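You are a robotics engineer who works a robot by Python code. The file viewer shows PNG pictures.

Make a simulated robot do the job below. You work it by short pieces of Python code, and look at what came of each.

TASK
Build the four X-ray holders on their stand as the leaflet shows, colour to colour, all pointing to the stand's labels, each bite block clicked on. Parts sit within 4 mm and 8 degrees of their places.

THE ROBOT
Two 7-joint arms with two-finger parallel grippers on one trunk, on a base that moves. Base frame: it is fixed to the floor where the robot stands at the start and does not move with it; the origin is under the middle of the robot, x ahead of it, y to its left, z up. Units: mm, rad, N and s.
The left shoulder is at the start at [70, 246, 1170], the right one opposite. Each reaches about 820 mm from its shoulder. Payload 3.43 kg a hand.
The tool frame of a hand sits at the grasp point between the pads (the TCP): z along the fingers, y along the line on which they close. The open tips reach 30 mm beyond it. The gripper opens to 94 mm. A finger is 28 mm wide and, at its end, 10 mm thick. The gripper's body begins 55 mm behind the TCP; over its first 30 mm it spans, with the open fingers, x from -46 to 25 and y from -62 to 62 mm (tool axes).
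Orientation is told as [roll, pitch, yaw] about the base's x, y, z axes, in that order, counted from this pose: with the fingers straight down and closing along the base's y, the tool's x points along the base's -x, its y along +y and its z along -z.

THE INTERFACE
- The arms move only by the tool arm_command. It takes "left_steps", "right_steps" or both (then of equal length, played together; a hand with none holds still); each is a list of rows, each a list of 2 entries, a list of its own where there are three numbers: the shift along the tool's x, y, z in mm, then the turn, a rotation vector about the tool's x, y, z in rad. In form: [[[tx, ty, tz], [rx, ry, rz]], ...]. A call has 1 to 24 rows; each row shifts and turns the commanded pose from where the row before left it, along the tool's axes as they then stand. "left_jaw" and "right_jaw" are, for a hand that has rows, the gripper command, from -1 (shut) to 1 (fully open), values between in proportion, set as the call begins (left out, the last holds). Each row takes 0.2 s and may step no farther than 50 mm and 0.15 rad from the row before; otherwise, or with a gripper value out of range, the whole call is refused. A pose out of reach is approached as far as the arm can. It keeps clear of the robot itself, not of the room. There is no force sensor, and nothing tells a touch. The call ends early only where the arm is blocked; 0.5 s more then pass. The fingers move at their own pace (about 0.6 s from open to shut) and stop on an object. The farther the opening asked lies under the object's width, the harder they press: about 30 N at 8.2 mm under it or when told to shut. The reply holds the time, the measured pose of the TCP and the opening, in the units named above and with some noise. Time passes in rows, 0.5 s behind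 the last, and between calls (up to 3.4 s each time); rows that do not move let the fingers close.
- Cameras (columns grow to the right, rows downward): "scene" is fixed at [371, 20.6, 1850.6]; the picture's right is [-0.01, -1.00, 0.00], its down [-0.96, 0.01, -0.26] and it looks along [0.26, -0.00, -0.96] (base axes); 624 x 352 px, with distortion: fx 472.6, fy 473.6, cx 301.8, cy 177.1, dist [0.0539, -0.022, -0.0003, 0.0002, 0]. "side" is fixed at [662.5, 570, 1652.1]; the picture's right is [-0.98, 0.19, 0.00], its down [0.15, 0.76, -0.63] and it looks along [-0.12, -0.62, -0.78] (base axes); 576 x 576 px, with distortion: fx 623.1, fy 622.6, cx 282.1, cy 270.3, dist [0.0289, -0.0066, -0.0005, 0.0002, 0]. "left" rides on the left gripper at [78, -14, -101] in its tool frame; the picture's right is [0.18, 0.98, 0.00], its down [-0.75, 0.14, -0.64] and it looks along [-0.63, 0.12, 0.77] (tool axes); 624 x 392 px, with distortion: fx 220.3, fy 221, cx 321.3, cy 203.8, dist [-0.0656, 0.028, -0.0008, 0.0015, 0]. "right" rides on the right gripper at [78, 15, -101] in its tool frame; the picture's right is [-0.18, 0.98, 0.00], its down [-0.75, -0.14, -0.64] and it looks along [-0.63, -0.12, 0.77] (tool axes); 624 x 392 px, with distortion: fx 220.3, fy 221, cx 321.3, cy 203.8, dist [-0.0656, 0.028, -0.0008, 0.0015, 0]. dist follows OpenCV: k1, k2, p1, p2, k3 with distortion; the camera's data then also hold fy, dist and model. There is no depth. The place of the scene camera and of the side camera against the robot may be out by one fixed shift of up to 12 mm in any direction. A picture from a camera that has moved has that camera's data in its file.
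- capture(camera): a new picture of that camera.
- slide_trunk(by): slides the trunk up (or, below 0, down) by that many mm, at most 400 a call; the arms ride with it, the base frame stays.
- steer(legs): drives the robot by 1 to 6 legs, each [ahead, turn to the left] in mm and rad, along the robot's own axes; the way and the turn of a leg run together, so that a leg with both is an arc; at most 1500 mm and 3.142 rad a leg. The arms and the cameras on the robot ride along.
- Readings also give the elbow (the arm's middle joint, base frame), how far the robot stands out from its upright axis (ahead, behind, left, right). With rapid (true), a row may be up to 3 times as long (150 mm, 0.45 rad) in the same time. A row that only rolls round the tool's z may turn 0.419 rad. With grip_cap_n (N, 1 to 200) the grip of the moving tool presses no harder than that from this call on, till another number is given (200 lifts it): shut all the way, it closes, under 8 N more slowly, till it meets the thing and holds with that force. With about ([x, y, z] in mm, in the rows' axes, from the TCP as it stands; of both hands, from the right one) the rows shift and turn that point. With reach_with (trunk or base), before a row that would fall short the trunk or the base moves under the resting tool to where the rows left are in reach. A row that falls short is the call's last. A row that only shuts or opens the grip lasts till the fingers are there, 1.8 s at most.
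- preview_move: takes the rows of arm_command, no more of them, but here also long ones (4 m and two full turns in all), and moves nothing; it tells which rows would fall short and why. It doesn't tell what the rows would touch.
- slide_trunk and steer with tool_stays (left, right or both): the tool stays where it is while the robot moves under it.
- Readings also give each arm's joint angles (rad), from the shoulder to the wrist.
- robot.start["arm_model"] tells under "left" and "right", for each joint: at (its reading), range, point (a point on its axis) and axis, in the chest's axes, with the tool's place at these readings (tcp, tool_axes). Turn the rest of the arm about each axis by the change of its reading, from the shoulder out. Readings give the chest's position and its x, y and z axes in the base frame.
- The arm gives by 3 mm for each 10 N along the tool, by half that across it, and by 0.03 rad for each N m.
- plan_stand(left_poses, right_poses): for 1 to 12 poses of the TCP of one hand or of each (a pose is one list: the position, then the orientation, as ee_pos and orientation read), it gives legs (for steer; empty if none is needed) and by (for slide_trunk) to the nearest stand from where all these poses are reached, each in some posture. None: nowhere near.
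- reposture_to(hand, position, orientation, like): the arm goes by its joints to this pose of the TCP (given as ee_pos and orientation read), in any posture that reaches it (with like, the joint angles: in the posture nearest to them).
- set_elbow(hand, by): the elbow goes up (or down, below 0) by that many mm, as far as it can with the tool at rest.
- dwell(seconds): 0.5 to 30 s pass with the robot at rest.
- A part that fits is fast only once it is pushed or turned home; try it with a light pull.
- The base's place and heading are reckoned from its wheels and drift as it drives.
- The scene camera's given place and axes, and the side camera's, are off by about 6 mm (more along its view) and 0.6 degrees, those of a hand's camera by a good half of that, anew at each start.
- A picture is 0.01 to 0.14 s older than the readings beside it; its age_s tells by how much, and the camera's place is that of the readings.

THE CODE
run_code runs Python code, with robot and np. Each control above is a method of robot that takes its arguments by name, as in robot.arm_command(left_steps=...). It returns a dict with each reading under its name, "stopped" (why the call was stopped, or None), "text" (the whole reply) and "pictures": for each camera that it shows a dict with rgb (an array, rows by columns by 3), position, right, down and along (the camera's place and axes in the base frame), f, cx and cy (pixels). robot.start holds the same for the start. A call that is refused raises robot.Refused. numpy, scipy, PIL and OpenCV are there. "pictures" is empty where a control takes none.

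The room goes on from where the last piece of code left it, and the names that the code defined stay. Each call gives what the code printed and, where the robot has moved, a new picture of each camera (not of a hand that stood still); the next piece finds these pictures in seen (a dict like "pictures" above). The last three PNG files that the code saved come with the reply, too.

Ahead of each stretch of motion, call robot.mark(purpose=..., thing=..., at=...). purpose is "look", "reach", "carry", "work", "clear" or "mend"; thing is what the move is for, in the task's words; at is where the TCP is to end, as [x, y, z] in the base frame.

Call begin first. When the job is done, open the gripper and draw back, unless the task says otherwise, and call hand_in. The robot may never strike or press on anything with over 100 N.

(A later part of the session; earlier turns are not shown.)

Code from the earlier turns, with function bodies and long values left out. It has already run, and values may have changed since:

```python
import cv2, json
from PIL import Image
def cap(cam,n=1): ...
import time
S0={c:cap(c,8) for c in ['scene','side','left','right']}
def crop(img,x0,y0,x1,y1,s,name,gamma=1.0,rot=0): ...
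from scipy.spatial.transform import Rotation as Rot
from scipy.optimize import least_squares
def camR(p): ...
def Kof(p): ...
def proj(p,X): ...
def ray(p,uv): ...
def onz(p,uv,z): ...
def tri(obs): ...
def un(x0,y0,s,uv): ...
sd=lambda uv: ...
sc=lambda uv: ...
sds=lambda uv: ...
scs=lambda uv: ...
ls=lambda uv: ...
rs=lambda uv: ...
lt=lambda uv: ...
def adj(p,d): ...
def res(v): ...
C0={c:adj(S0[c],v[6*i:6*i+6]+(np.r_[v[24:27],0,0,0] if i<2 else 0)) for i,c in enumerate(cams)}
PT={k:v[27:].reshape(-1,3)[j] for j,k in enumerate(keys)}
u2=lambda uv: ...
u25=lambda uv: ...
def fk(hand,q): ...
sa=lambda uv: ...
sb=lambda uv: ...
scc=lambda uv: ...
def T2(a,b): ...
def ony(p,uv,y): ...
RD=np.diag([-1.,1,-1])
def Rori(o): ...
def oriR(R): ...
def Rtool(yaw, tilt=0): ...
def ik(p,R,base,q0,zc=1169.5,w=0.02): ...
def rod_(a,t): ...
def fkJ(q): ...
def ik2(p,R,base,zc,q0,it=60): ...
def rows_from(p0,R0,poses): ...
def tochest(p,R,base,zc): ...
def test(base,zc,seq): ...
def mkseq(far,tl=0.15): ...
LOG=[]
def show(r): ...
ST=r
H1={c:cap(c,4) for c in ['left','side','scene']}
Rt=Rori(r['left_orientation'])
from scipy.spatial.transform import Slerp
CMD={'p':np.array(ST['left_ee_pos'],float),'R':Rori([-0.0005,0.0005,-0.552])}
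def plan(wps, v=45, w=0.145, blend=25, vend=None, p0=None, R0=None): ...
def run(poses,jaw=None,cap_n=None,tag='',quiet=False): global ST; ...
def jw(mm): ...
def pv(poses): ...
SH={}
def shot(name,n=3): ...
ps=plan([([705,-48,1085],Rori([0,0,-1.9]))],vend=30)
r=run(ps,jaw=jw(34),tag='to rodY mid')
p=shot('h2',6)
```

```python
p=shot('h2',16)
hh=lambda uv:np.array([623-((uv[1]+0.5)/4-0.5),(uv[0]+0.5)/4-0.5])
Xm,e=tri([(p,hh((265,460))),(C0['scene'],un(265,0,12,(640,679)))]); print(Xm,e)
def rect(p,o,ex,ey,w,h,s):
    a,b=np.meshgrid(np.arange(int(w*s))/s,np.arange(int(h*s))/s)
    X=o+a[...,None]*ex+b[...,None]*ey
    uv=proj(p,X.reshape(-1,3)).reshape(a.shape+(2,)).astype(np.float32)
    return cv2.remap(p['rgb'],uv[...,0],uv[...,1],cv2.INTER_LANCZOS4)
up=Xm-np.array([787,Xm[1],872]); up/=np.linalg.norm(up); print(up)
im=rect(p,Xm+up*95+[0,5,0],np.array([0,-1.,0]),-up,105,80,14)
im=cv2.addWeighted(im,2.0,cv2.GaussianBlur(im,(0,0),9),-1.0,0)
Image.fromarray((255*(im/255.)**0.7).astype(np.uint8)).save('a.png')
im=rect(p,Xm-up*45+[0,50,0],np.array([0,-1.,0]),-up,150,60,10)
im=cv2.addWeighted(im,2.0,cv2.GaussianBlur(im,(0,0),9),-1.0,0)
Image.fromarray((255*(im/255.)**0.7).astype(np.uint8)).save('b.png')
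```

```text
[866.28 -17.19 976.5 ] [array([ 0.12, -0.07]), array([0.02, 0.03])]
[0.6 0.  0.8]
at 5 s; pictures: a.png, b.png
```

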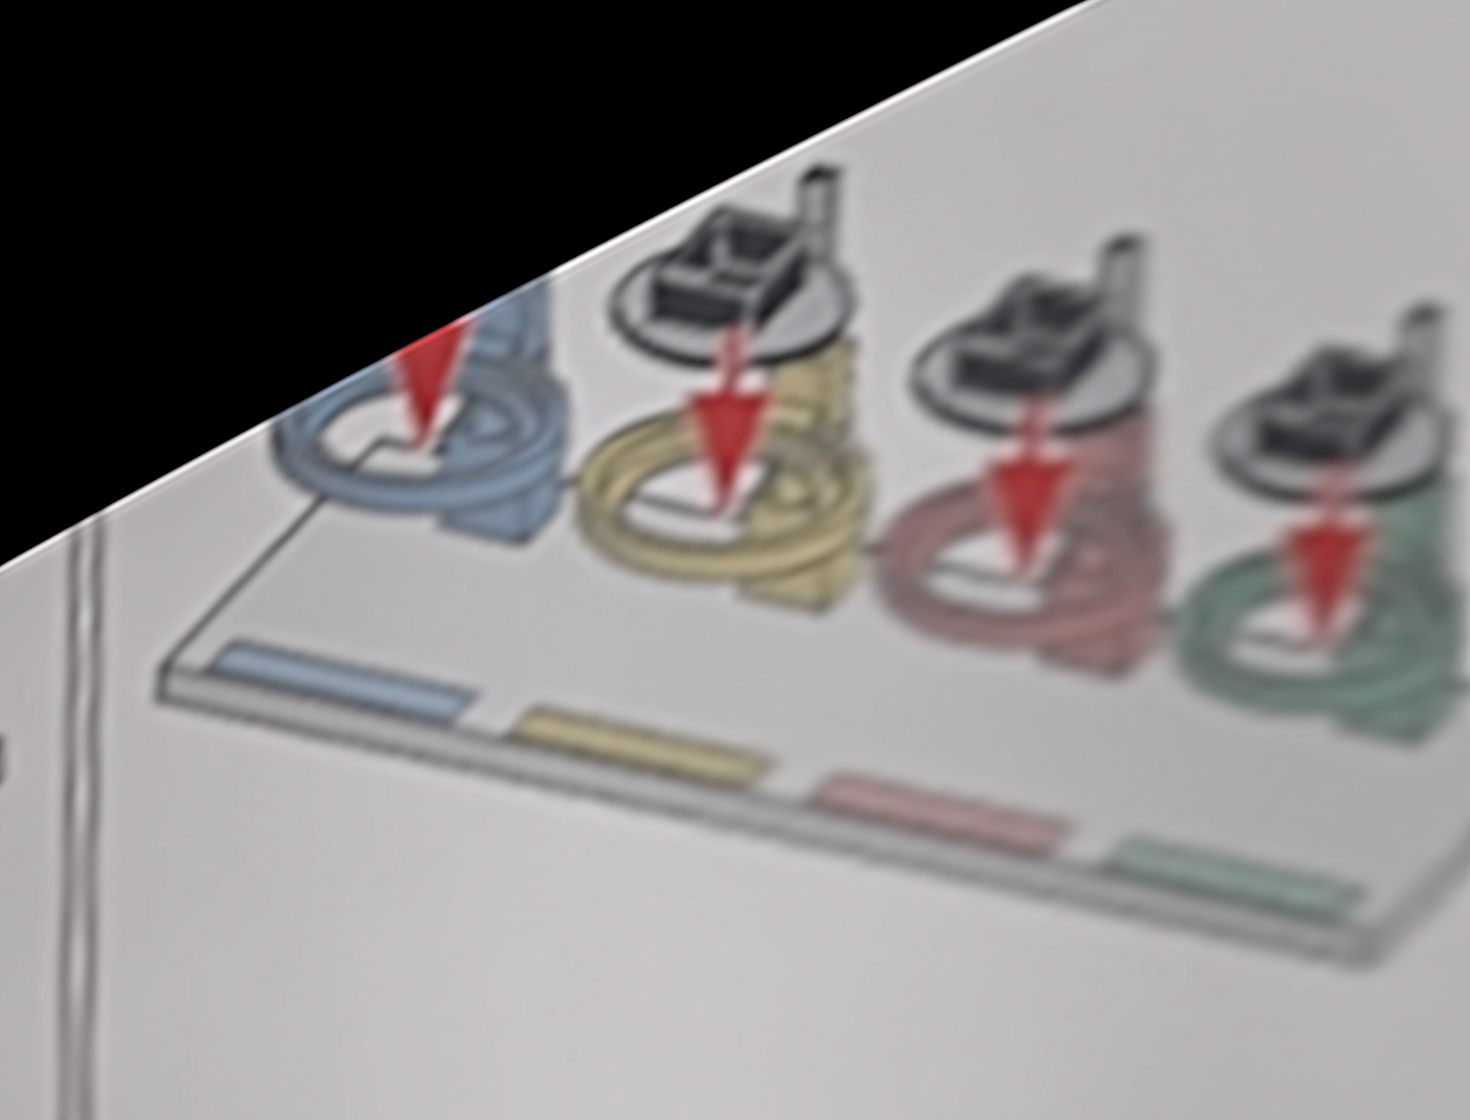

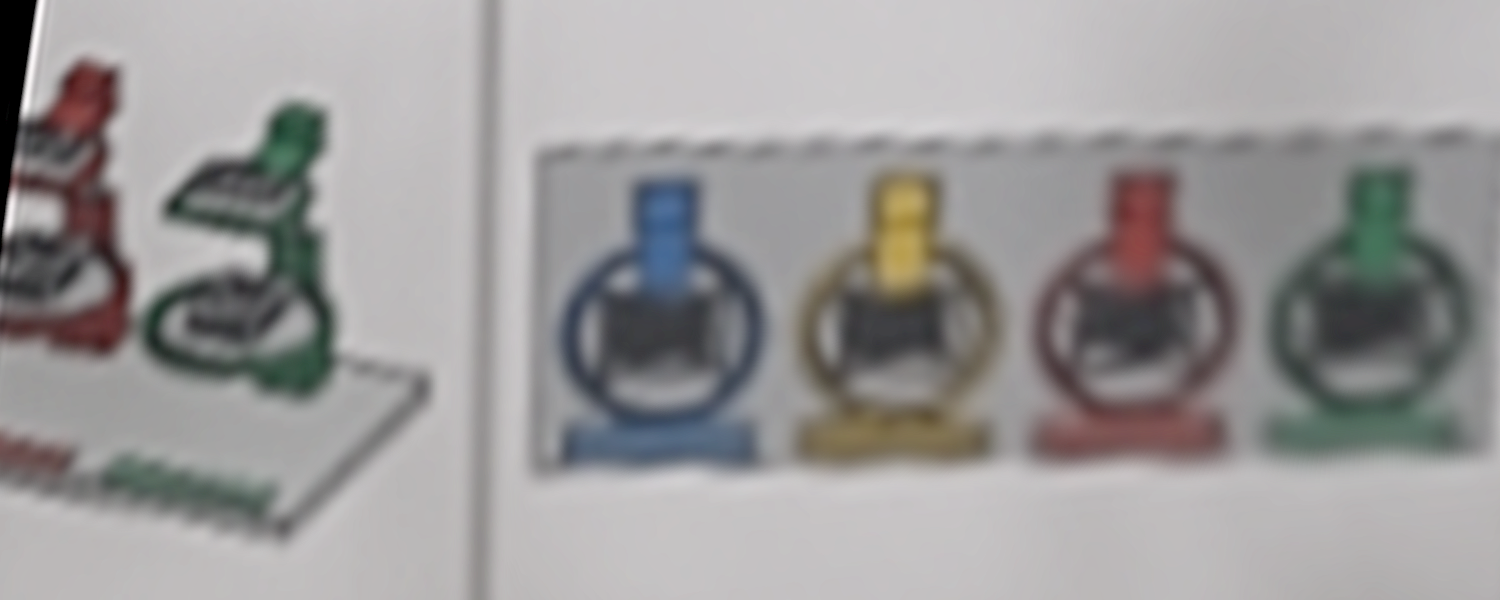

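```python
YT=0.011; YS=0.203
robot.mark(purpose='reach',thing='yellow rod (indicator arm)',at=[719.5,-48,1050])
r=run(plan([([719.5,-48,1050],Rtool(YT))],vend=25),tag='above rodY')
p=shot('h3',6)
print(r['text'])
for k in ['h1','h2','h3']:
    p=SH[k]; pm,Rm=p['meas']; pc,Rc=p['cmd']
    print(k,Rm.T@(p['position']-pm),Rot.from_matrix(Rm.T@camR(p)).as_rotvec()*1000,'|',Rc.T@(p['position']-pc),Rot.from_matrix(Rc.T@camR(p)).as_rotvec()*1000)
crop(p['rgb'],0,0,624,260,2.5,'a.png',0.8)
```

```text
above rodY n 10 t 7.7 cmd [ 719.5  -48.  1050. ] err [-0.4  2.8 -0.5] mrad [ 2. -1. -4.] w 33.4 q [2.162, 0.983, 1.019, 1.7, -0.7, -1.805, -1.401] stop None
clock: 7.7
left_ee_pos: [719.1, -45.2, 1049.5]
left_orientation: [-0.002, 0.001, -3.135]
left_width: 33.4
left_joint angles: [2.162, 0.983, 1.019, 1.7, -0.7, -1.805, -1.401]
left_elbow: [561.7, 250.9, 1258.2]
right_ee_pos: [303.5, -414.2, 1166.8]
right_orientation: [0.002, -0.002, -0.551]
right_width: 93.8
right_joint angles: [2.93, 0.976, 0.721, 2.18, -0.234, -1.899, 1.499]
right_elbow: [-20.0, -502.3, 1335.3]
left joints allow a turn about the tool's z of: [1.745, -5.585]
trunk travel left (down, up): [-750.0, 90.0]
robot x, y, heading: [117.4, -31.0, -0.548]
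stands out: [602.0, 272.0, 550.0, 553.0]
chest position: [119.3, -33.3, 1169.2]
chest axes: [[0.8515, -0.5243, -0.0001], [0.5243, 0.8515, 0.0], [0.0001, 0.0, 1.0]]
h1 [  77.77  -12.44 -102.91] [-579.82 -481.59 1323.6 ] | [  77.82  -12.6  -102.85] [-581.41 -481.04 1323.94]
h2 [  76.81  -14.59 -101.98] [-578.48 -483.02 1327.49] | [  79.96  -14.95 -100.7 ] [-583.26 -487.64 1327.34]
h3 [  78.59  -13.09 -102.2 ] [-580.92 -482.61 1324.54] | [  78.17  -15.34 -101.8 ] [-577.8  -484.59 1328.35]
at 8 s; pictures: scene, left, side, a.png
```

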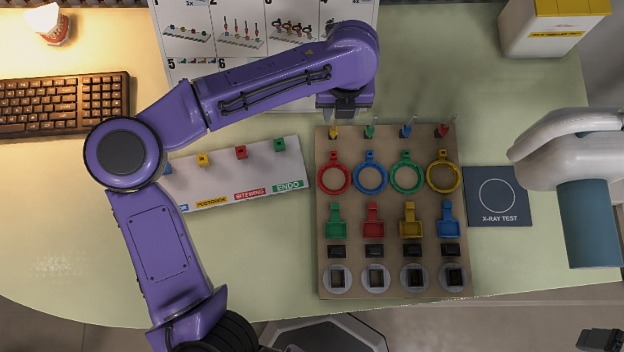

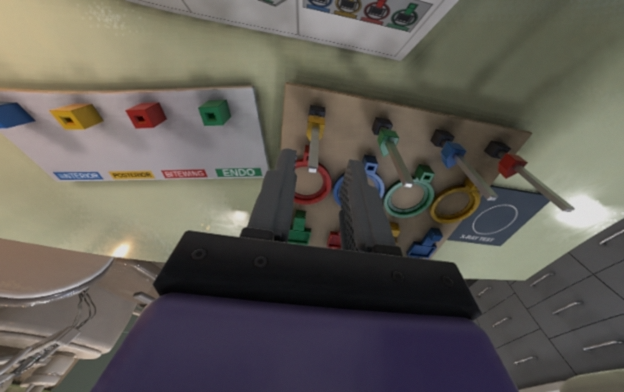

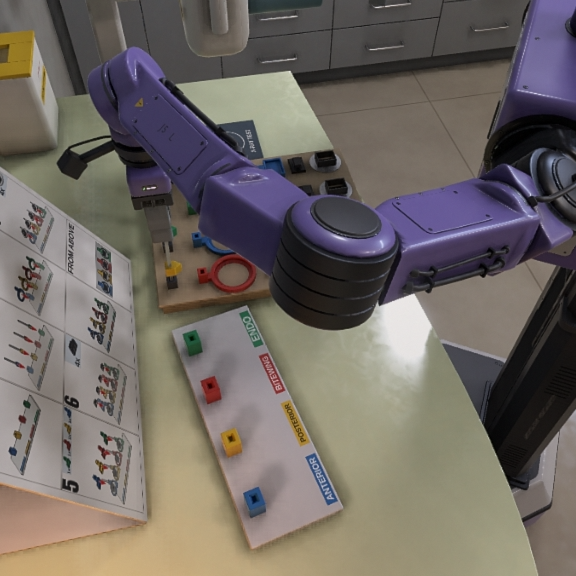

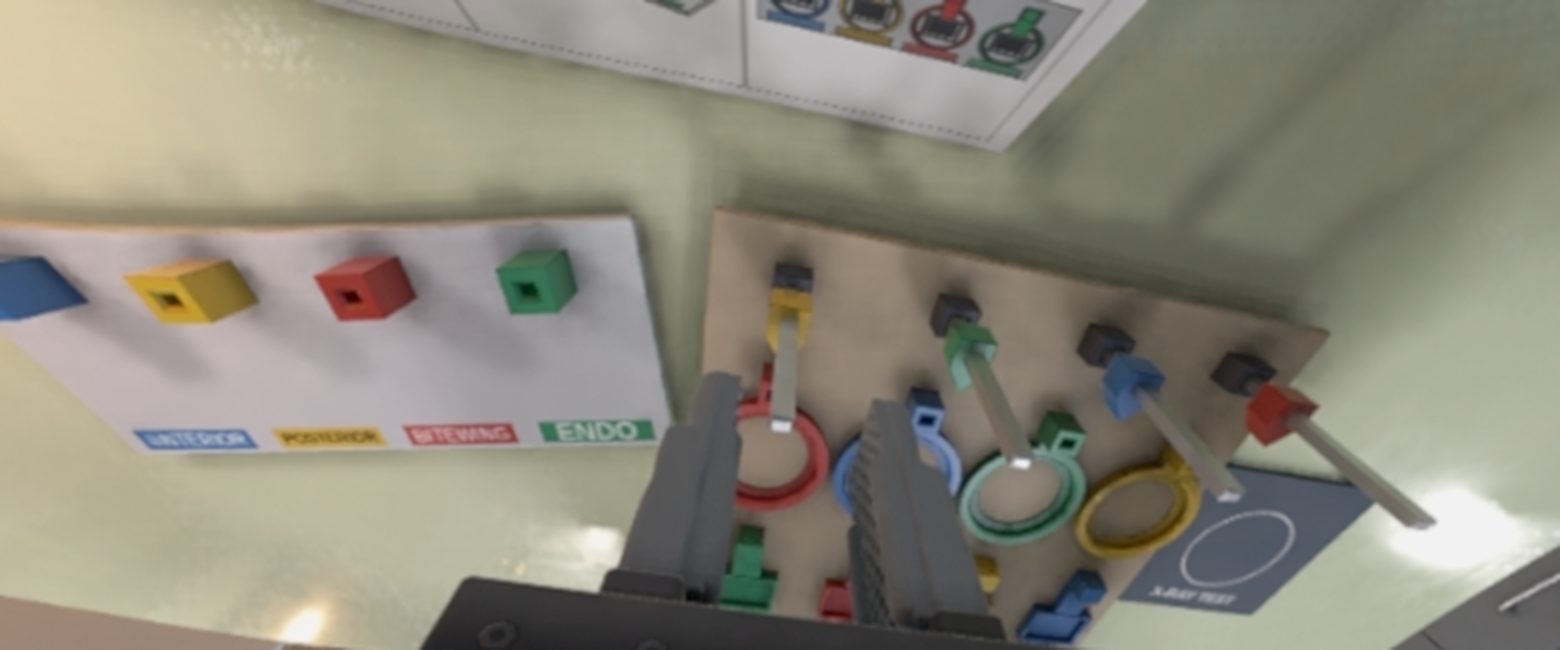

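```python
p=SH['h3']
crop(p['rgb'],255,90,420,250,9,'a.png',0.6)
crop(SH['h1']['rgb'],150,130,480,300,4.5,'b.png',0.6)
```

```text
at 8 s; pictures: a.png, b.png
```

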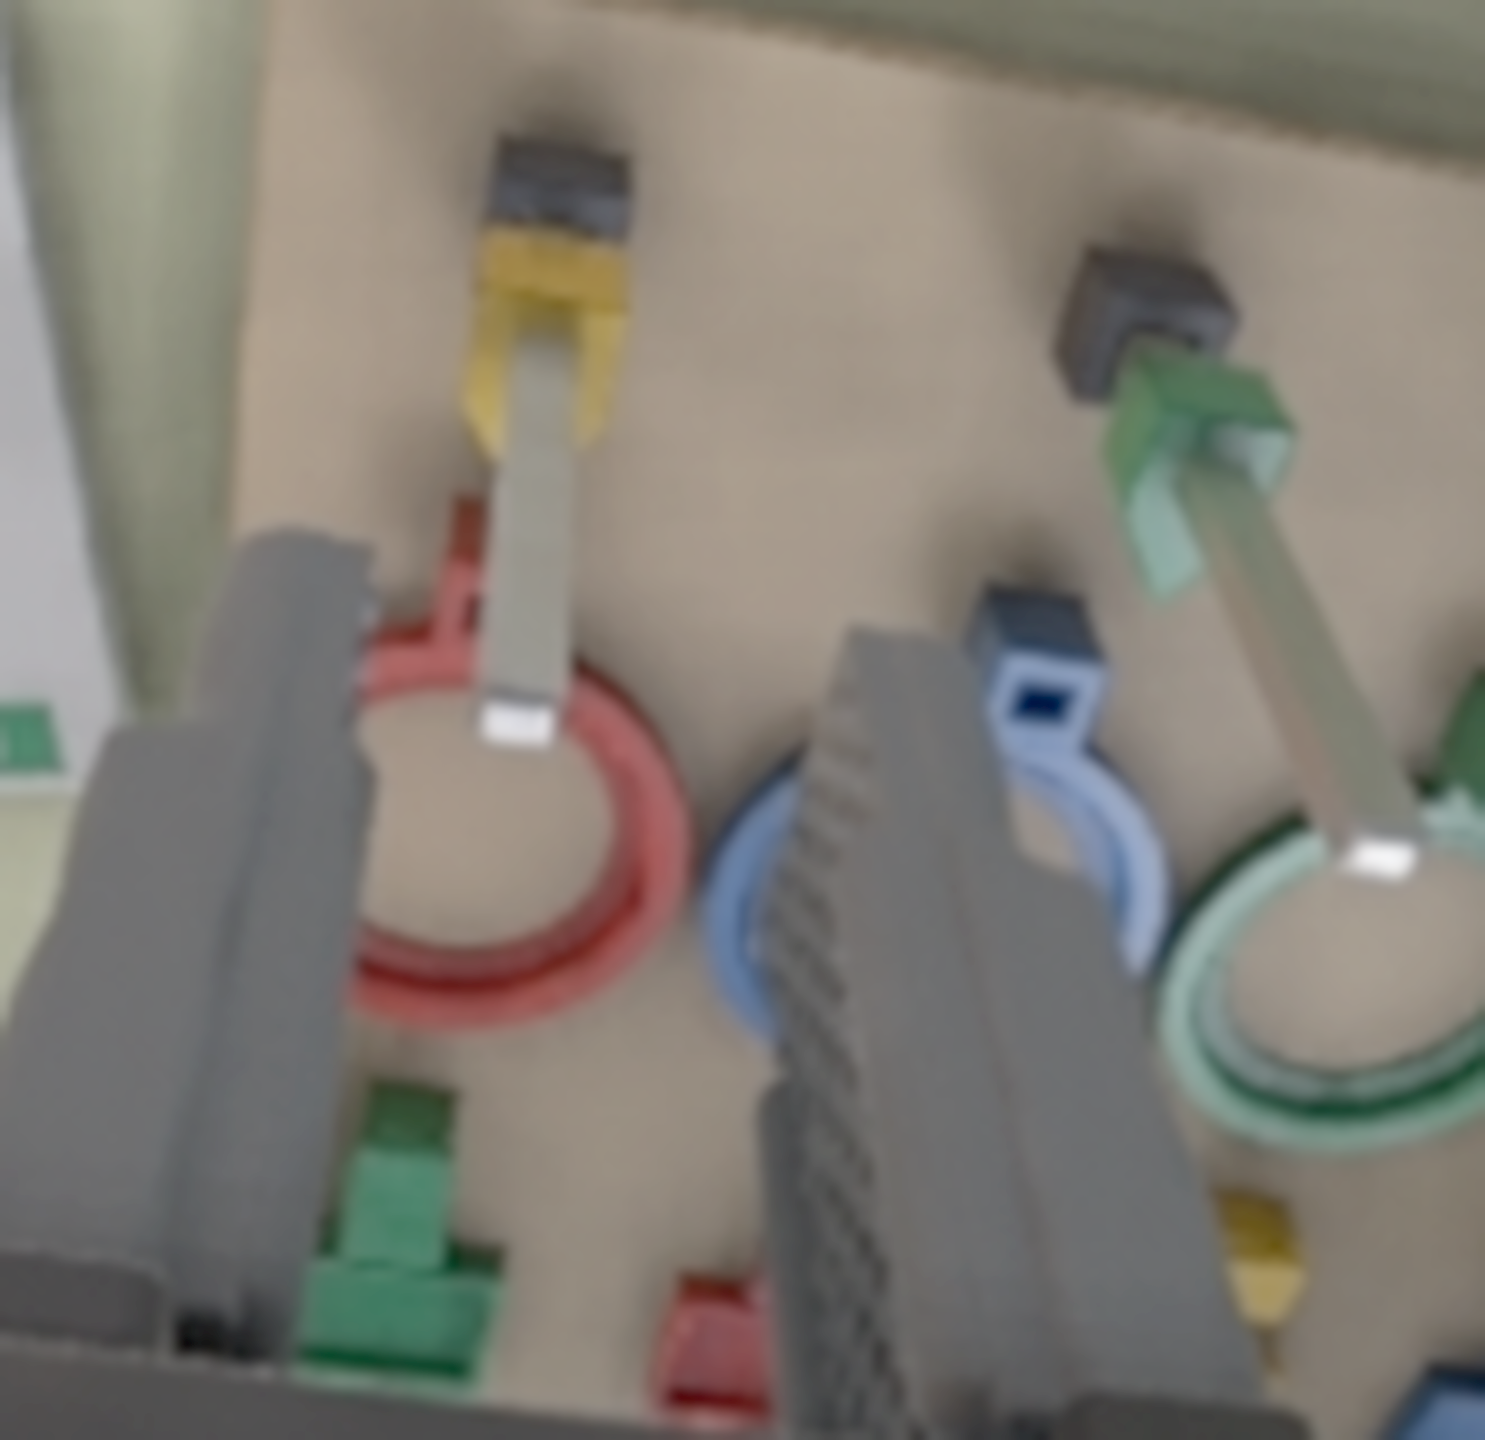

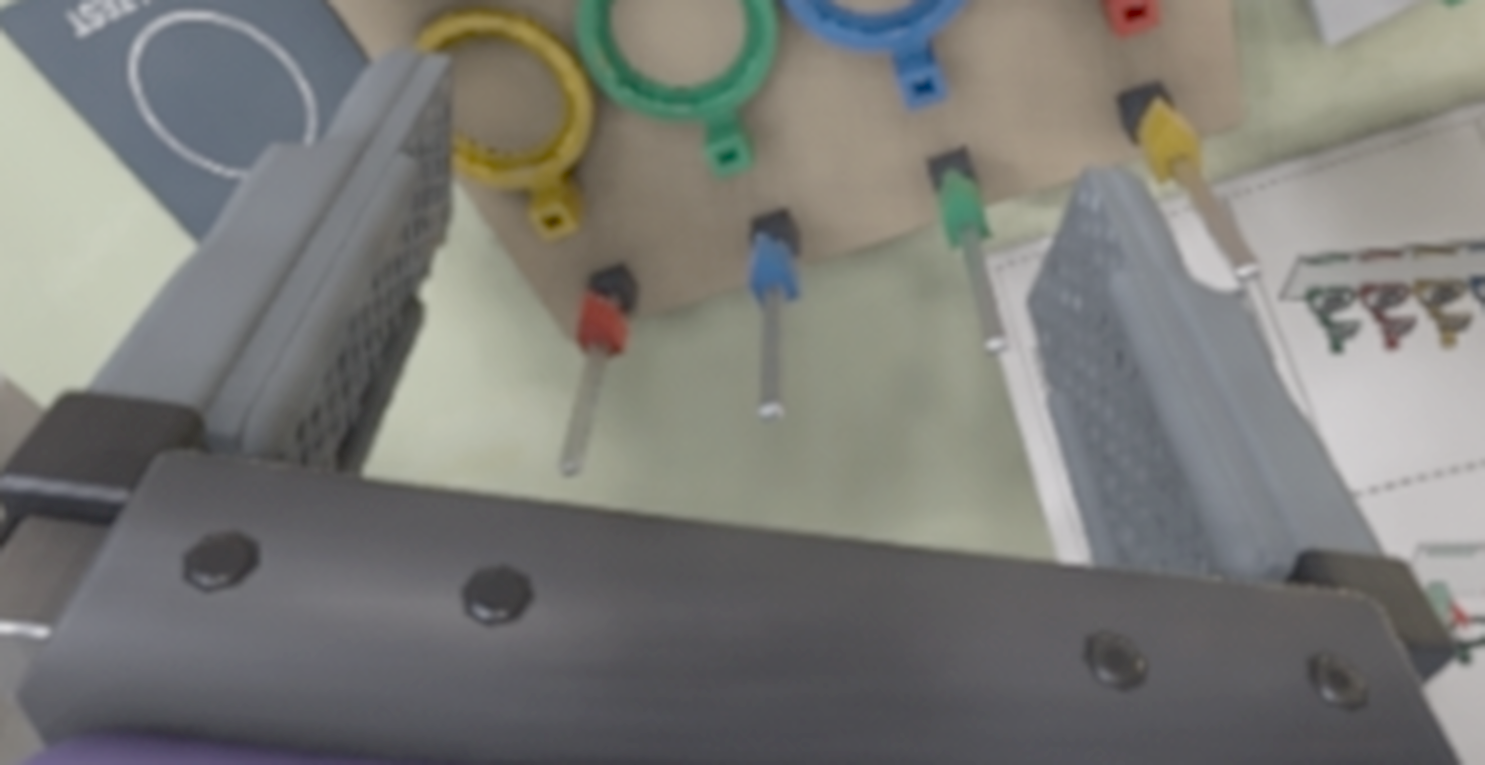

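```python
from scipy.ndimage import map_coordinates, gaussian_filter
from scipy.sparse import lil_matrix
def RZ(a): c,s=np.cos(a),np.sin(a); return np.array([[c,-s,0],[s,c,0],[0,0,1.]])
def RV(v): return cv2.Rodrigues(np.array(v,float))[0]
def rectp(x0,x1,hy): return np.array([[x0,-hy],[x1,-hy],[x1,hy],[x0,hy]],float)
_a=np.arange(32)*2*np.pi/32; _c=np.c_[np.cos(_a),np.sin(_a)]
def circ(cx,r): return _c*r+[cx,0]
# primitive: (poly,z0,z1,edges,solid)  edges: t top, b bottom, v vertical
D=dict(sp=81.15,sa=20.0,sb=21.3,sh=28.8,px0=-97.,px1=21.,pl=165.,lx0=-94.,lx1=-80.,lw=33.,tl=179.5,tw=149.6,
 rw=6.,rl=117.,cw=14.,c0=30.,c1=45.,hw=14.,hh=20.,gw=14.,gh=22.3,gc=46.5,gR=35.,gr=24.5,gt=10.,
 bx=14.5,by=15.,bh=20.,bt0=-64.,bt1=-30.,btw=21.5,bth=10.,bah=9.,sx=25.,sy=34.5,sz=6.,kx=11.,ky=21.,kz=15.,dR=29.,dt=3.,qx=34.3,qy=25.3,qz=19.)
def prims(kind,d):
    if kind=='stand':
        L=[(rectp(d['px0'],d['px1'],d['pl']),-12,0,'t',1)]
        for i in range(4):
            o=[0,(1.5-i)*d['sp']]
            L.append((rectp(-d['sa']/2,d['sa']/2,d['sb']/2)+o,0,d['sh'],'tbv',1))
            L.append((rectp(d['lx0'],d['lx1'],d['lw'])+o,0,0.1,'t',0))
        return L
    if kind=='tray': return [(rectp(-d['tl'],d['tl'],d['tw']),-3,0,'t',1)]
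    if kind=='hold': return [(rectp(-d['hw']/2,d['hw']/2,d['hw']/2),0,d['hh'],'tbv',1)]
    if kind=='rod':
        c=d['cw']/2; w=d['rw']/2
        return [(rectp(-w,w,w),0,d['rl'],'tv',1),(rectp(-c,c,c),d['c0'],d['c1'],'tbv',1),(np.array([[-19,-1],[-c,-c],[-c,c],[-19,1.]]),d['c0']+2,d['c1'],'',1)]
    if kind=='ring':
        c=d['gw']/2
        L=[(rectp(-c,c,c),0,d['gh'],'tbv',1),(circ(-d['gc'],d['gR']),2,d['gt']-3,'o',0),(circ(-d['gc'],d['gr']),0,2,'i',0),(rectp(-13,-c,5),0,9,'',1)]
        for k in range(16):
            j=(2*k+2)%32; L.append((np.array([_c[2*k]*(d['gR']-6),_c[2*k]*(d['gR']-.6),_c[j]*(d['gR']-.6),_c[j]*(d['gR']-6)])+[-d['gc'],0],0,d['gt']-1,'',1))
        return L
    if kind=='block':
        return [(rectp(-d['bx']/2,d['bx']/2,d['by']/2),0,d['bh'],'tbv',1),(rectp(d['bt1'],-d['bx']/2,d['by']/2),0,d['bah'],'s',1),(rectp(d['bt0'],d['bt1'],d['btw']),0,d['bth'],'s',1)]
    if kind=='sensor':
        return [(rectp(-d['sx']/2,d['sx']/2,d['sy']/2),0,d['sz'],'s',1),(rectp(-d['kx']/2,d['kx']/2,d['ky']/2),d['sz'],d['kz'],'s',1)]
    if kind=='coll':
        return [(circ(0,d['dR']),0,d['dt'],'o',1),(rectp(-d['qx']/2,d['qx']/2,d['qy']/2),d['dt'],d['qz'],'s',1)]
def toolprims(w):
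    L=[]
    for s in (-1,1):
        for y0,y1,z0,z1,hx in [(0,11,8,31,15),(0,15,-40,8,16),(-2,22,-60,-40,18)]:
            a,b=sorted([s*(w/2+y0),s*(w/2+y1)]); L.append((np.array([[-hx,a],[hx,a],[hx,b],[-hx,b]]),z0,z1,'',1))
    L.append((rectp(-46,26,63),-140,-53,'',1)); return L
def blocked(c,X,pr,R,t,sh=0.25):
    o=R.T@(c-t); E=(X-t)@R; dv=E-o; out=np.zeros(len(X),bool)
    for poly,z0,z1,_,solid in pr:
        if not solid: continue
        e=np.roll(poly,-1,0)-poly; n=np.c_[e[:,1],-e[:,0]]; n/=np.linalg.norm(n,axis=1,keepdims=True)
        N=np.r_[np.c_[n,np.zeros(len(n))],[[0,0,1],[0,0,-1]]]; b=np.r_[(n*poly).sum(1),z1,-z0]-sh
        den=dv@N.T; num=b-N@o
        with np.errstate(divide='ignore',invalid='ignore'): tt=num/den
        tin=np.where(den<0,tt,-np.inf).max(1); tout=np.where(den>0,tt,np.inf).min(1)
        out|=(np.maximum(tin,0)<np.minimum(tout,1))
    return out
def verts(pr): return np.concatenate([np.r_[np.c_[q[0],np.full(len(q[0]),q[1])],np.c_[q[0],np.full(len(q[0]),q[2])]] for q in pr])
def edgelist(pr,cl):
    # cl: camera in the object's frame; returns (i,j,silhouette)
    out=[];k=0
    for poly,z0,z1,ed,_ in pr:
        n=len(poly)
        if ed:
            e=np.roll(poly,-1,0)-poly; nn=np.c_[e[:,1],-e[:,0]]; fr=((cl[:2]-poly)*nn).sum(1)>0
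            for i in range(n):
                j=(i+1)%n
                if ed=='i':
                    out.append((k+i+(n if fr[i] else 0),k+j+(n if fr[i] else 0),1)); continue
                if 't' in ed or (ed in 'os' and not fr[i]): out.append((k+n+i,k+n+j,not fr[i]))
                if ('b' in ed or ed in 'os') and fr[i]: out.append((k+i,k+j,1))
                if ('v' in ed or ed=='s') and fr[i]!=fr[i-1]: out.append((k+i,k+n+i,1))
        k+=2*n
    return out
def lab(p):
    if 'lab' not in p: 
        x=p['rgb'].astype(np.float32)/255; p['lab']=np.stack([x.mean(2)*1.0,(x[...,0]-x[...,1])*1.0,((x[...,0]+x[...,1])/2-x[...,2])*1.0],0)
    return p['lab']
def samples(cam,objs,names,occ,step=1.6,silonly=False):
    # objs: name->(kind,R,t); returns per name (i,j,s) of visible samples
    out={}; H,W=cam['rgb'].shape[:2]; PR={k:prims(k,D) for k in set(o[0] for o in objs.values())}
    for nm in names:
        kind,R,t=objs[nm]; pr=PR[kind]; V=verts(pr)@R.T+t
        dep=(V-cam['position'])@camR(cam)
        ok=(dep[:,2]>20)&(np.hypot(dep[:,0],dep[:,1])<2.0*dep[:,2])
        uv=proj(cam,V); I=[];J=[];S=[]
        for i,j,sil in edgelist(pr,R.T@(cam['position']-t)):
            if not(ok[i] and ok[j]) or (silonly and not sil): continue
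            l=np.linalg.norm(uv[i]-uv[j]); rnd=kind in('ring','coll') and np.linalg.norm(V[i]-V[j])<7.5 
            if rnd: ss=[0.5]
            else:
                if l<3.5: continue
                n=int(min(max((l-2.6)/step,1),14)); ss=(1.3+(np.arange(n)+.5)/n*(l-2.6))/l
            for s in ss: I.append(i);J.append(j);S.append(s)
        if not I: continue
        I,J,S=np.array(I),np.array(J),np.array(S); X=V[I]*(1-S[:,None])+V[J]*S[:,None]; u=proj(cam,X)
        vis=(u[:,0]>4)&(u[:,0]<W-5)&(u[:,1]>4)&(u[:,1]<H-5)
        if 'mask' in cam: vis&=cam['mask'][np.clip(u[:,1].astype(int),0,H-1),np.clip(u[:,0].astype(int),0,W-1)]
        if not vis.any(): continue
        for n2,(k2,R2,t2) in objs.items():
            if k2=='tray' or (n2!=nm and k2!='stand' and np.linalg.norm((t2-t)[:2])>260 and kind not in('stand','tray')): continue
            vis&=~blocked(cam['position'],X,PR[k2],R2,t2,0.25 if n2==nm else (0.1 if k2 in('stand','hold') else -0.6))
        for pr2,R2,t2 in occ: vis&=~blocked(cam['position'],X,pr2,R2,t2,-0.3)
        if vis.any(): out[nm]=(I[vis],J[vis],S[vis])
    return out
def measure(cam,V,smp,rad=2.5,thr=0.012):
    I,J,S=smp; X=V[I]*(1-S[:,None])+V[J]*S[:,None]; u=proj(cam,X); tg=proj(cam,X+(V[J]-V[I])*0.01)-u; tg/=np.linalg.norm(tg,axis=1,keepdims=True); n=np.c_[-tg[:,1],tg[:,0]]
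    o=np.arange(-rad-0.5,rad+0.51,0.25); L=lab(cam); prof=0
    if 'spl' not in cam:
        from scipy.ndimage import spline_filter
        cam['spl']=[spline_filter(c,3) for c in L]
    for a in (-0.6,0.6):
        Q=u[:,None]+o[None,:,None]*n[:,None]+a*tg[:,None]
        prof=prof+np.stack([map_coordinates(c,[Q[...,1],Q[...,0]],order=3,prefilter=False,mode='nearest') for c in cam['spl']],-1)/2
    g=np.linalg.norm(prof[:,4:]-prof[:,:-4],axis=2); oo=o[2:-2]
    pk=np.zeros_like(g,bool); pk[:,1:-1]=(g[:,1:-1]>=g[:,2:])&(g[:,1:-1]>g[:,:-2])
    sc=np.where(pk,g*np.exp(-oo**2/(2*(rad*0.6)**2)),0); k=sc.argmax(1); r=np.arange(len(k)); kk=np.clip(k,1,len(oo)-2)
    a,b,c=g[r,kk-1],g[r,kk],g[r,kk+1]; off=oo[kk]+0.25*np.clip((a-c)/(2*(a-2*b+c)-1e-9),-1,1)
    ok=(sc[r,k]>0)&(b>thr); w=np.clip(b/0.06,0,1)
    return I[ok],J[ok],S[ok],u[ok]+off[ok,None]*n[ok],n[ok],w[ok]
MP0=np.array([78,-14,-101.]); MR0=RV(np.array([-580.0,-482.5,1325.0])/1000)
def handcam(p,pt,Rt,mnt):
    q=dict(p); R=Rt@RV(mnt[3:])@MR0; q['position']=pt+Rt@(MP0+mnt[:3]); q['right'],q['down'],q['along']=R.T; return q
def overlay(cam,objs,names,occ,box,s,name,gamma=0.7,extra=[]):
    x0,y0,x1,y1=box; c=cv2.resize(cam['rgb'][y0:y1,x0:x1],None,fx=s,fy=s,interpolation=cv2.INTER_LANCZOS4); c=np.ascontiguousarray((255*(c/255.)**gamma).astype(np.uint8))
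    sm=samples(cam,objs,names,occ,step=1.2)
    for nm,(I,J,S) in sm.items():
        kind,R,t=objs[nm]; V=verts(prims(kind,D))@R.T+t; u=proj(cam,V[I]*(1-S[:,None])+V[J]*S[:,None])
        for q in ((u-[x0,y0]+0.5)*s-0.5): cv2.circle(c,(int(round(q[0])),int(round(q[1]))),1 if s<6 else 2,(255,0,255),-1)
    for X in extra:
        q=(proj(cam,X)[0]-[x0,y0]+0.5)*s-0.5; cv2.drawMarker(c,(int(round(q[0])),int(round(q[1]))),(0,255,255),cv2.MARKER_CROSS,14,1)
    if name: Image.fromarray(c).save(name)
    return c
# point-based start for the hand shots
h3c=lambda uv:un(0,0,2.5,uv); h3z=lambda uv:un(255,90,9,uv); h1z=lambda uv:un(150,130,4.5,uv)
PO={'h3':[('sG',h3c((527,291))),('sR',h3c((348,296))),('sY',h3c((168,299))),('p1',h3c((632,215))),('p2',h3c((671,438))),('c2',h3c((716,207))),('c1',h3c((1330,331))),('rodY',h3z((518,722))),('rodG',h3z((1380,860))),('ringB',h3z((1043,702))),('ringG',h3c((1067,441)))],
'h1':[('sG',h3c((1197,304))),('sR',h3c((1354,225))),('p1',h3c((1114,348))),('ringR',h1z((1135,10))),('ringB',h1z((923,86))),('ringG',h1z((728,155))),('ringY',h1z((553,219))),('rodY',h1z((1247,271))),('rodG',h1z((994,345))),('rodB',h1z((770,411))),('rodR',h1z((569,468)))]}
for k,L in PO.items():
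    c=handcam(SH[k],*SH[k]['meas'],np.zeros(6)); print(k,[(n,np.round(proj(c,PT[n])[0]-uv,1).tolist()) for n,uv in L])
FO=[('h3',(14,-1),h3z((372,548))),('h3',(14,1),h3z((850,628))),('h1',(14,-1),h1z((449,57))),('h1',(14,1),h1z((1088,168))),('h1',(-14,1),h1z((1030,300)))]
for k,(x,s),uv in FO:
    c=handcam(SH[k],np.zeros(3),np.eye(3),np.zeros(6)); print(k,proj(c,[x,s*SH[k]['w']/2,30])[0]-uv, onz(c,[uv],30))
```

```text
h3 [('sG', [6.7, -4.3]), ('sR', [5.8, -4.0]), ('sY', [4.7, -4.9]), ('p1', [7.0, -2.2]), ('p2', [6.4, -0.6]), ('c2', [7.8, -3.8]), ('c1', [7.6, -1.2]), ('rodY', [12.5, -6.2]), ('rodG', [11.9, -4.9]), ('ringB', [7.0, -2.2]), ('ringG', [7.4, -0.8])]
h1 [('sG', [-2.3, 2.3]), ('sR', [-2.4, 2.6]), ('p1', [-2.3, 1.7]), ('ringR', [-1.3, 1.6]), ('ringB', [-1.4, 1.2]), ('ringG', [-1.5, 1.1]), ('ringY', [-1.5, 0.6]), ('rodY', [-1.8, 2.0]), ('rodG', [-0.8, 1.2]), ('rodB', [-1.2, 1.5]), ('rodR', [-1.8, 1.6])]
h3 [ 3.07 -3.51] [[ 11.2  -18.36  30.  ]]
h3 [ 0.44 -3.72] [[11.3  17.13 30.  ]]
h1 [ 2.01 -3.23] [[ 11.57 -48.19  30.  ]]
h1 [ 1.15 -3.66] [[11.17 47.21 30.  ]]
h1 [-0.16 -0.76] [[-14.67  47.28  30.  ]]
at 8 s; pictures: none, as the robot has not moved
```

```python
PR_={}  # name -> [value, prior, sigma]
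def addp(n,v,s): PR_[n]=[np.array(v,float).reshape(-1).copy(),np.array(v,float).reshape(-1).copy(),np.broadcast_to(np.array(s,float),np.array(v).reshape(-1).shape).copy()]
addp('mnt',np.zeros(6),[2,2,2,.004,.004,.004]); addp('fing',[12.5,30],[2,0.7])
addp('map',np.zeros(4),[15,15,6,.02])   # old map -> arm frame (about 650,0)
for k in ['h1','h2','h3']: addp('d_'+k,np.zeros(6),[1,1,1,.003,.003,.003])
def mapX(X,m): return (np.array(X)-[650,0,0])@RZ(m[3]).T+[650,0,0]+m[:3]
def shotcam(k,P):
    pm,Rm=SH[k]['meas']; d=P['d_'+k]; return handcam(SH[k],pm+d[:3],RV(d[3:])@Rm,P['mnt'])
def shotpose(k,P):
    pm,Rm=SH[k]['meas']; d=P['d_'+k]; return pm+d[:3],RV(d[3:])@Rm
def solve(names,fun,**kw):
    sz=[len(PR_[n][0]) for n in names]; ix=np.r_[0,np.cumsum(sz)]
    x0=np.concatenate([PR_[n][0] for n in names]); mu=np.concatenate([PR_[n][1] for n in names]); sg=np.concatenate([PR_[n][2] for n in names])
    P={n:v[0] for n,v in PR_.items()}
    def f(z):
        x=mu+z*sg
        for i,n in enumerate(names): P[n]=x[ix[i]:ix[i+1]]
        r=fun(P); return np.r_[np.sign(r)*np.sqrt(np.log1p(r*r/2.25))*1.5 if kw.get('robust',True) else r,z]
    o=least_squares(f,(x0-mu)/sg,max_nfev=kw.get('n',12),diff_step=None)
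    x=mu+o.x*sg
    cov=np.linalg.inv(o.jac.T@o.jac); sd_=np.sqrt(np.diag(cov))*sg
    for i,n in enumerate(names): PR_[n][0]=x[ix[i]:ix[i+1]].copy()
    return {n:sd_[ix[i]:ix[i+1]] for i,n in enumerate(names)}
def PV(): return {n:v[0] for n,v in PR_.items()}
def fres(P):
    r=[]
    for k,(x,s),uv in FO:
        c=handcam(SH[k],np.zeros(3),np.eye(3),P['mnt']); r+=list((proj(c,[np.sign(x)*P['fing'][0],s*SH[k]['w']/2,P['fing'][1]])[0]-uv)/0.5)
    return r
def pres(P):
    r=fres(P)
    for k,L in PO.items():
        c=shotcam(k,P)
        for n,uv in L: r+=list((proj(c,mapX(PT[n],P['map']))[0]-uv)/0.5)
    return np.array(r)
solve(['mnt','fing','map','d_h1','d_h3'],pres,robust=False)
for n in PR_: print(n,PR_[n][0][:3],PR_[n][0][3:]*1000)
print(pres(PV())*0.5)
```

```text
mnt [1.06 0.62 2.23] [ 0.38 -5.11 -3.3 ]
fing [12.85 29.7 ] []
map [-4.44  4.74 -1.92] [10.]
d_h1 [-1.73  1.35  0.56] [0.77 3.72 1.87]
d_h2 [0. 0. 0.] [0. 0. 0.]
d_h3 [ 1.75 -1.37 -0.51] [-1.62  5.96  1.07]
[ 1.27  0.02 -1.05 -0.08 -0.09  0.17 -0.11  0.05 -0.46  0.22 -0.22 -0.44  0.05  0.12 -0.19 -0.46 -0.42  1.27  1.28  1.09 -0.43 -0.25  0.05  0.14  0.57 -0.73
 -0.27 -0.62 -0.16 -0.2   0.43  0.72 -0.29  0.18  0.42 -0.23 -0.65  0.01  0.17 -0.1  -0.05 -0.28 -0.22 -0.11 -0.22 -0.48  0.02  0.19  0.84 -0.37  0.3   0.18
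 -0.4   0.48]
at 8 s; pictures: none, as the robot has not moved
```

```python
mp=PR_['map'][0].copy()
for k in ['h1','h2','h3']: PR_['d_'+k][2]=np.array([2.5,2.5,2,.005,.005,.005])
PR_['d_h3'][2][:]=[1,1,1,.003,.003,.003]
FX={}
for c in ['scene','side','left']:
    q=dict(C0[c]); q['rgb']=S0[c]['rgb']; q['position']=mapX(q['position'],mp); q['right'],q['down'],q['along']=(RZ(mp[3])@camR(q)).T; FX[c]=q; addp('c_'+c,np.zeros(6),[4,4,4,.006,.006,.006])
mk=np.ones((352,624),bool); mk[186:,:262]=False; mk[290:,430:]=False; FX['scene']['mask']=mk
mk=np.ones((576,576),bool); mk[:312,365:]=False; FX['side']['mask']=mk
sc_=mapX(np.mean([PT[k] for k in ['sG','sR','sY','sB']],0),mp); addp('stand',[sc_[0],sc_[1],sc_[2]-28.8,0.203+mp[3]],[5,5,3,.02])
tc=mapX(np.mean([PT[k] for k in ['c1','c2','c3','c4']],0),mp); addp('tray',[*tc,0.011+mp[3]],[5,5,3,.02])
ORD={'rod':'YGBR','ring':'RBGY','block':'GRYB','sensor':'1234','coll':'1234'}
XR={'rod':151.2,'ring':108.2,'block':0.3,'sensor':-88.7,'coll':-142.0}
for kind in ORD:
    for i,c in enumerate(ORD[kind]):
        if kind=='rod': addp('hold'+c,[XR[kind],112.5-75*i,0],[2,1,.01]); addp('rod'+c,np.zeros(5),[.4,.4,.03,.015,.015])
        else: addp(kind+c,[XR[kind],112.5-75*i,0],[2,2,.03])
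DK=[k for k in D if k not in('gt',)]; addp('dims',[D[k] for k in DK],1.5)
PLACED={}; GONE=set()
def objects(P):
    t=P['tray'][:3]; R=RZ(P['tray'][3]); O={'tray':('tray',R,t),'stand':('stand',RZ(P['stand'][3]),P['stand'][:3])}
    for kind in ORD:
        for c in ORD[kind]:
            n=kind+c
            if kind=='rod':
                h=P['hold'+c]; th=t+R@[h[0],h[1],0]; O['hold'+c]=('hold',R@RZ(h[2]),th); v=P[n]
                if n not in GONE: O[n]=('rod',R@RV([v[3],v[4],0])@RZ(v[2]),th+[v[0],v[1],0])
            elif n not in GONE: v=P[n]; O[n]=(kind,R@RZ(v[2]),t+R@[v[0],v[1],0])
    for n,kind in PLACED.items():
        v=P['at_'+n]; O[n]=(kind,RV([v[4],v[5],0])@RZ(v[3]),v[:3])
    return O
def anycam(k,P):
    if k in FX: return adj(FX[k],P['c_'+k])
    return shotcam(k,P)
def occl(k,P):
    if k=='left': c=anycam(k,P); Rt=camR(c)@(RV(P['mnt'][3:])@MR0).T; return [(toolprims(93.8),Rt,c['position']-Rt@(MP0+P['mnt'][:3]))]
    if k in FX: return []
    p,R=shotpose(k,P); return [(toolprims(SH[k]['w']),R,p)]
def prep(p):
    from scipy.ndimage import spline_filter
    if 'spl' not in p: p['spl']=[spline_filter(c,3) for c in lab(p)]
for p in list(FX.values())+list(SH.values()): prep(p)
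def gather(views,rad,names=None):
    P=PV(); D.update(zip(DK,P['dims'])); O=objects(P); M={}
    for k in views:
        c=anycam(k,P); sm=samples(c,O,names or list(O),occl(k,P))
        M[k]={n:measure(c,verts(prims(O[n][0],D))@O[n][1].T+O[n][2],s,rad) for n,s in sm.items()}
    return M
def eres(P,M,sig=0.35):
    d=dict(D); d.update(zip(DK,P['dims'])); O=objects(P); VK={}; VW={}; r=[]
    for k,Mk in M.items():
        X=[];Q=[];N=[];W=[]
        for n,(I,J,S,q,nn,w) in Mk.items():
            if n not in VW:
                kind,R,t=O[n]
                if kind not in VK: VK[kind]=verts(prims(kind,d))
                VW[n]=VK[kind]@R.T+t
            V=VW[n]; X.append(V[I]*(1-S[:,None])+V[J]*S[:,None]);Q.append(q);N.append(nn);W.append(w)
        X,Q,N,W=map(np.concatenate,(X,Q,N,W)); r.append(((proj(anycam(k,P),X)-Q)*N).sum(1)*W/sig)
    return np.concatenate(r)
# h2 start from two known points
h2c=lambda uv:np.array(uv,float)
c=shotcam('h2',PV()); print([(n,proj(c,mapX(PT[n],mp))[0].round(1)) for n in ['c2','p2','ringR','rodY','c3']])
t=time.time()
views=['scene','side','left','h1','h2','h3']
camn=['c_scene','c_side','c_left','d_h1','d_h2','d_h3']
for rad in (4,3):
    M=gather(views,rad); solve(camn,lambda P:eres(P,M,0.7),n=8)
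print(time.time()-t,[ (k,sum(len(v[0]) for v in M[k].values())) for k in M])
P=PV();O=objects(P)
overlay(anycam('h2',P),O,list(O),occl('h2',P),(70,0,380,260),4.5,'a.png')
overlay(anycam('h3',P),O,list(O),occl('h3',P),(0,70,600,260),2.6,'b.png')
```

```text
[('c2', array([348.3,  59.8])), ('p2', array([237.8,  64.9])), ('ringR', array([292.4, 109.1])), ('rodY', array([331.2, 137.3])), ('c3', array([ 78.1, 114.1]))]
21.154564380645752 [('scene', 1299), ('side', 1541), ('left', 1379), ('h1', 1352), ('h2', 944), ('h3', 1134)]
at 8 s; pictures: a.png, b.png
```

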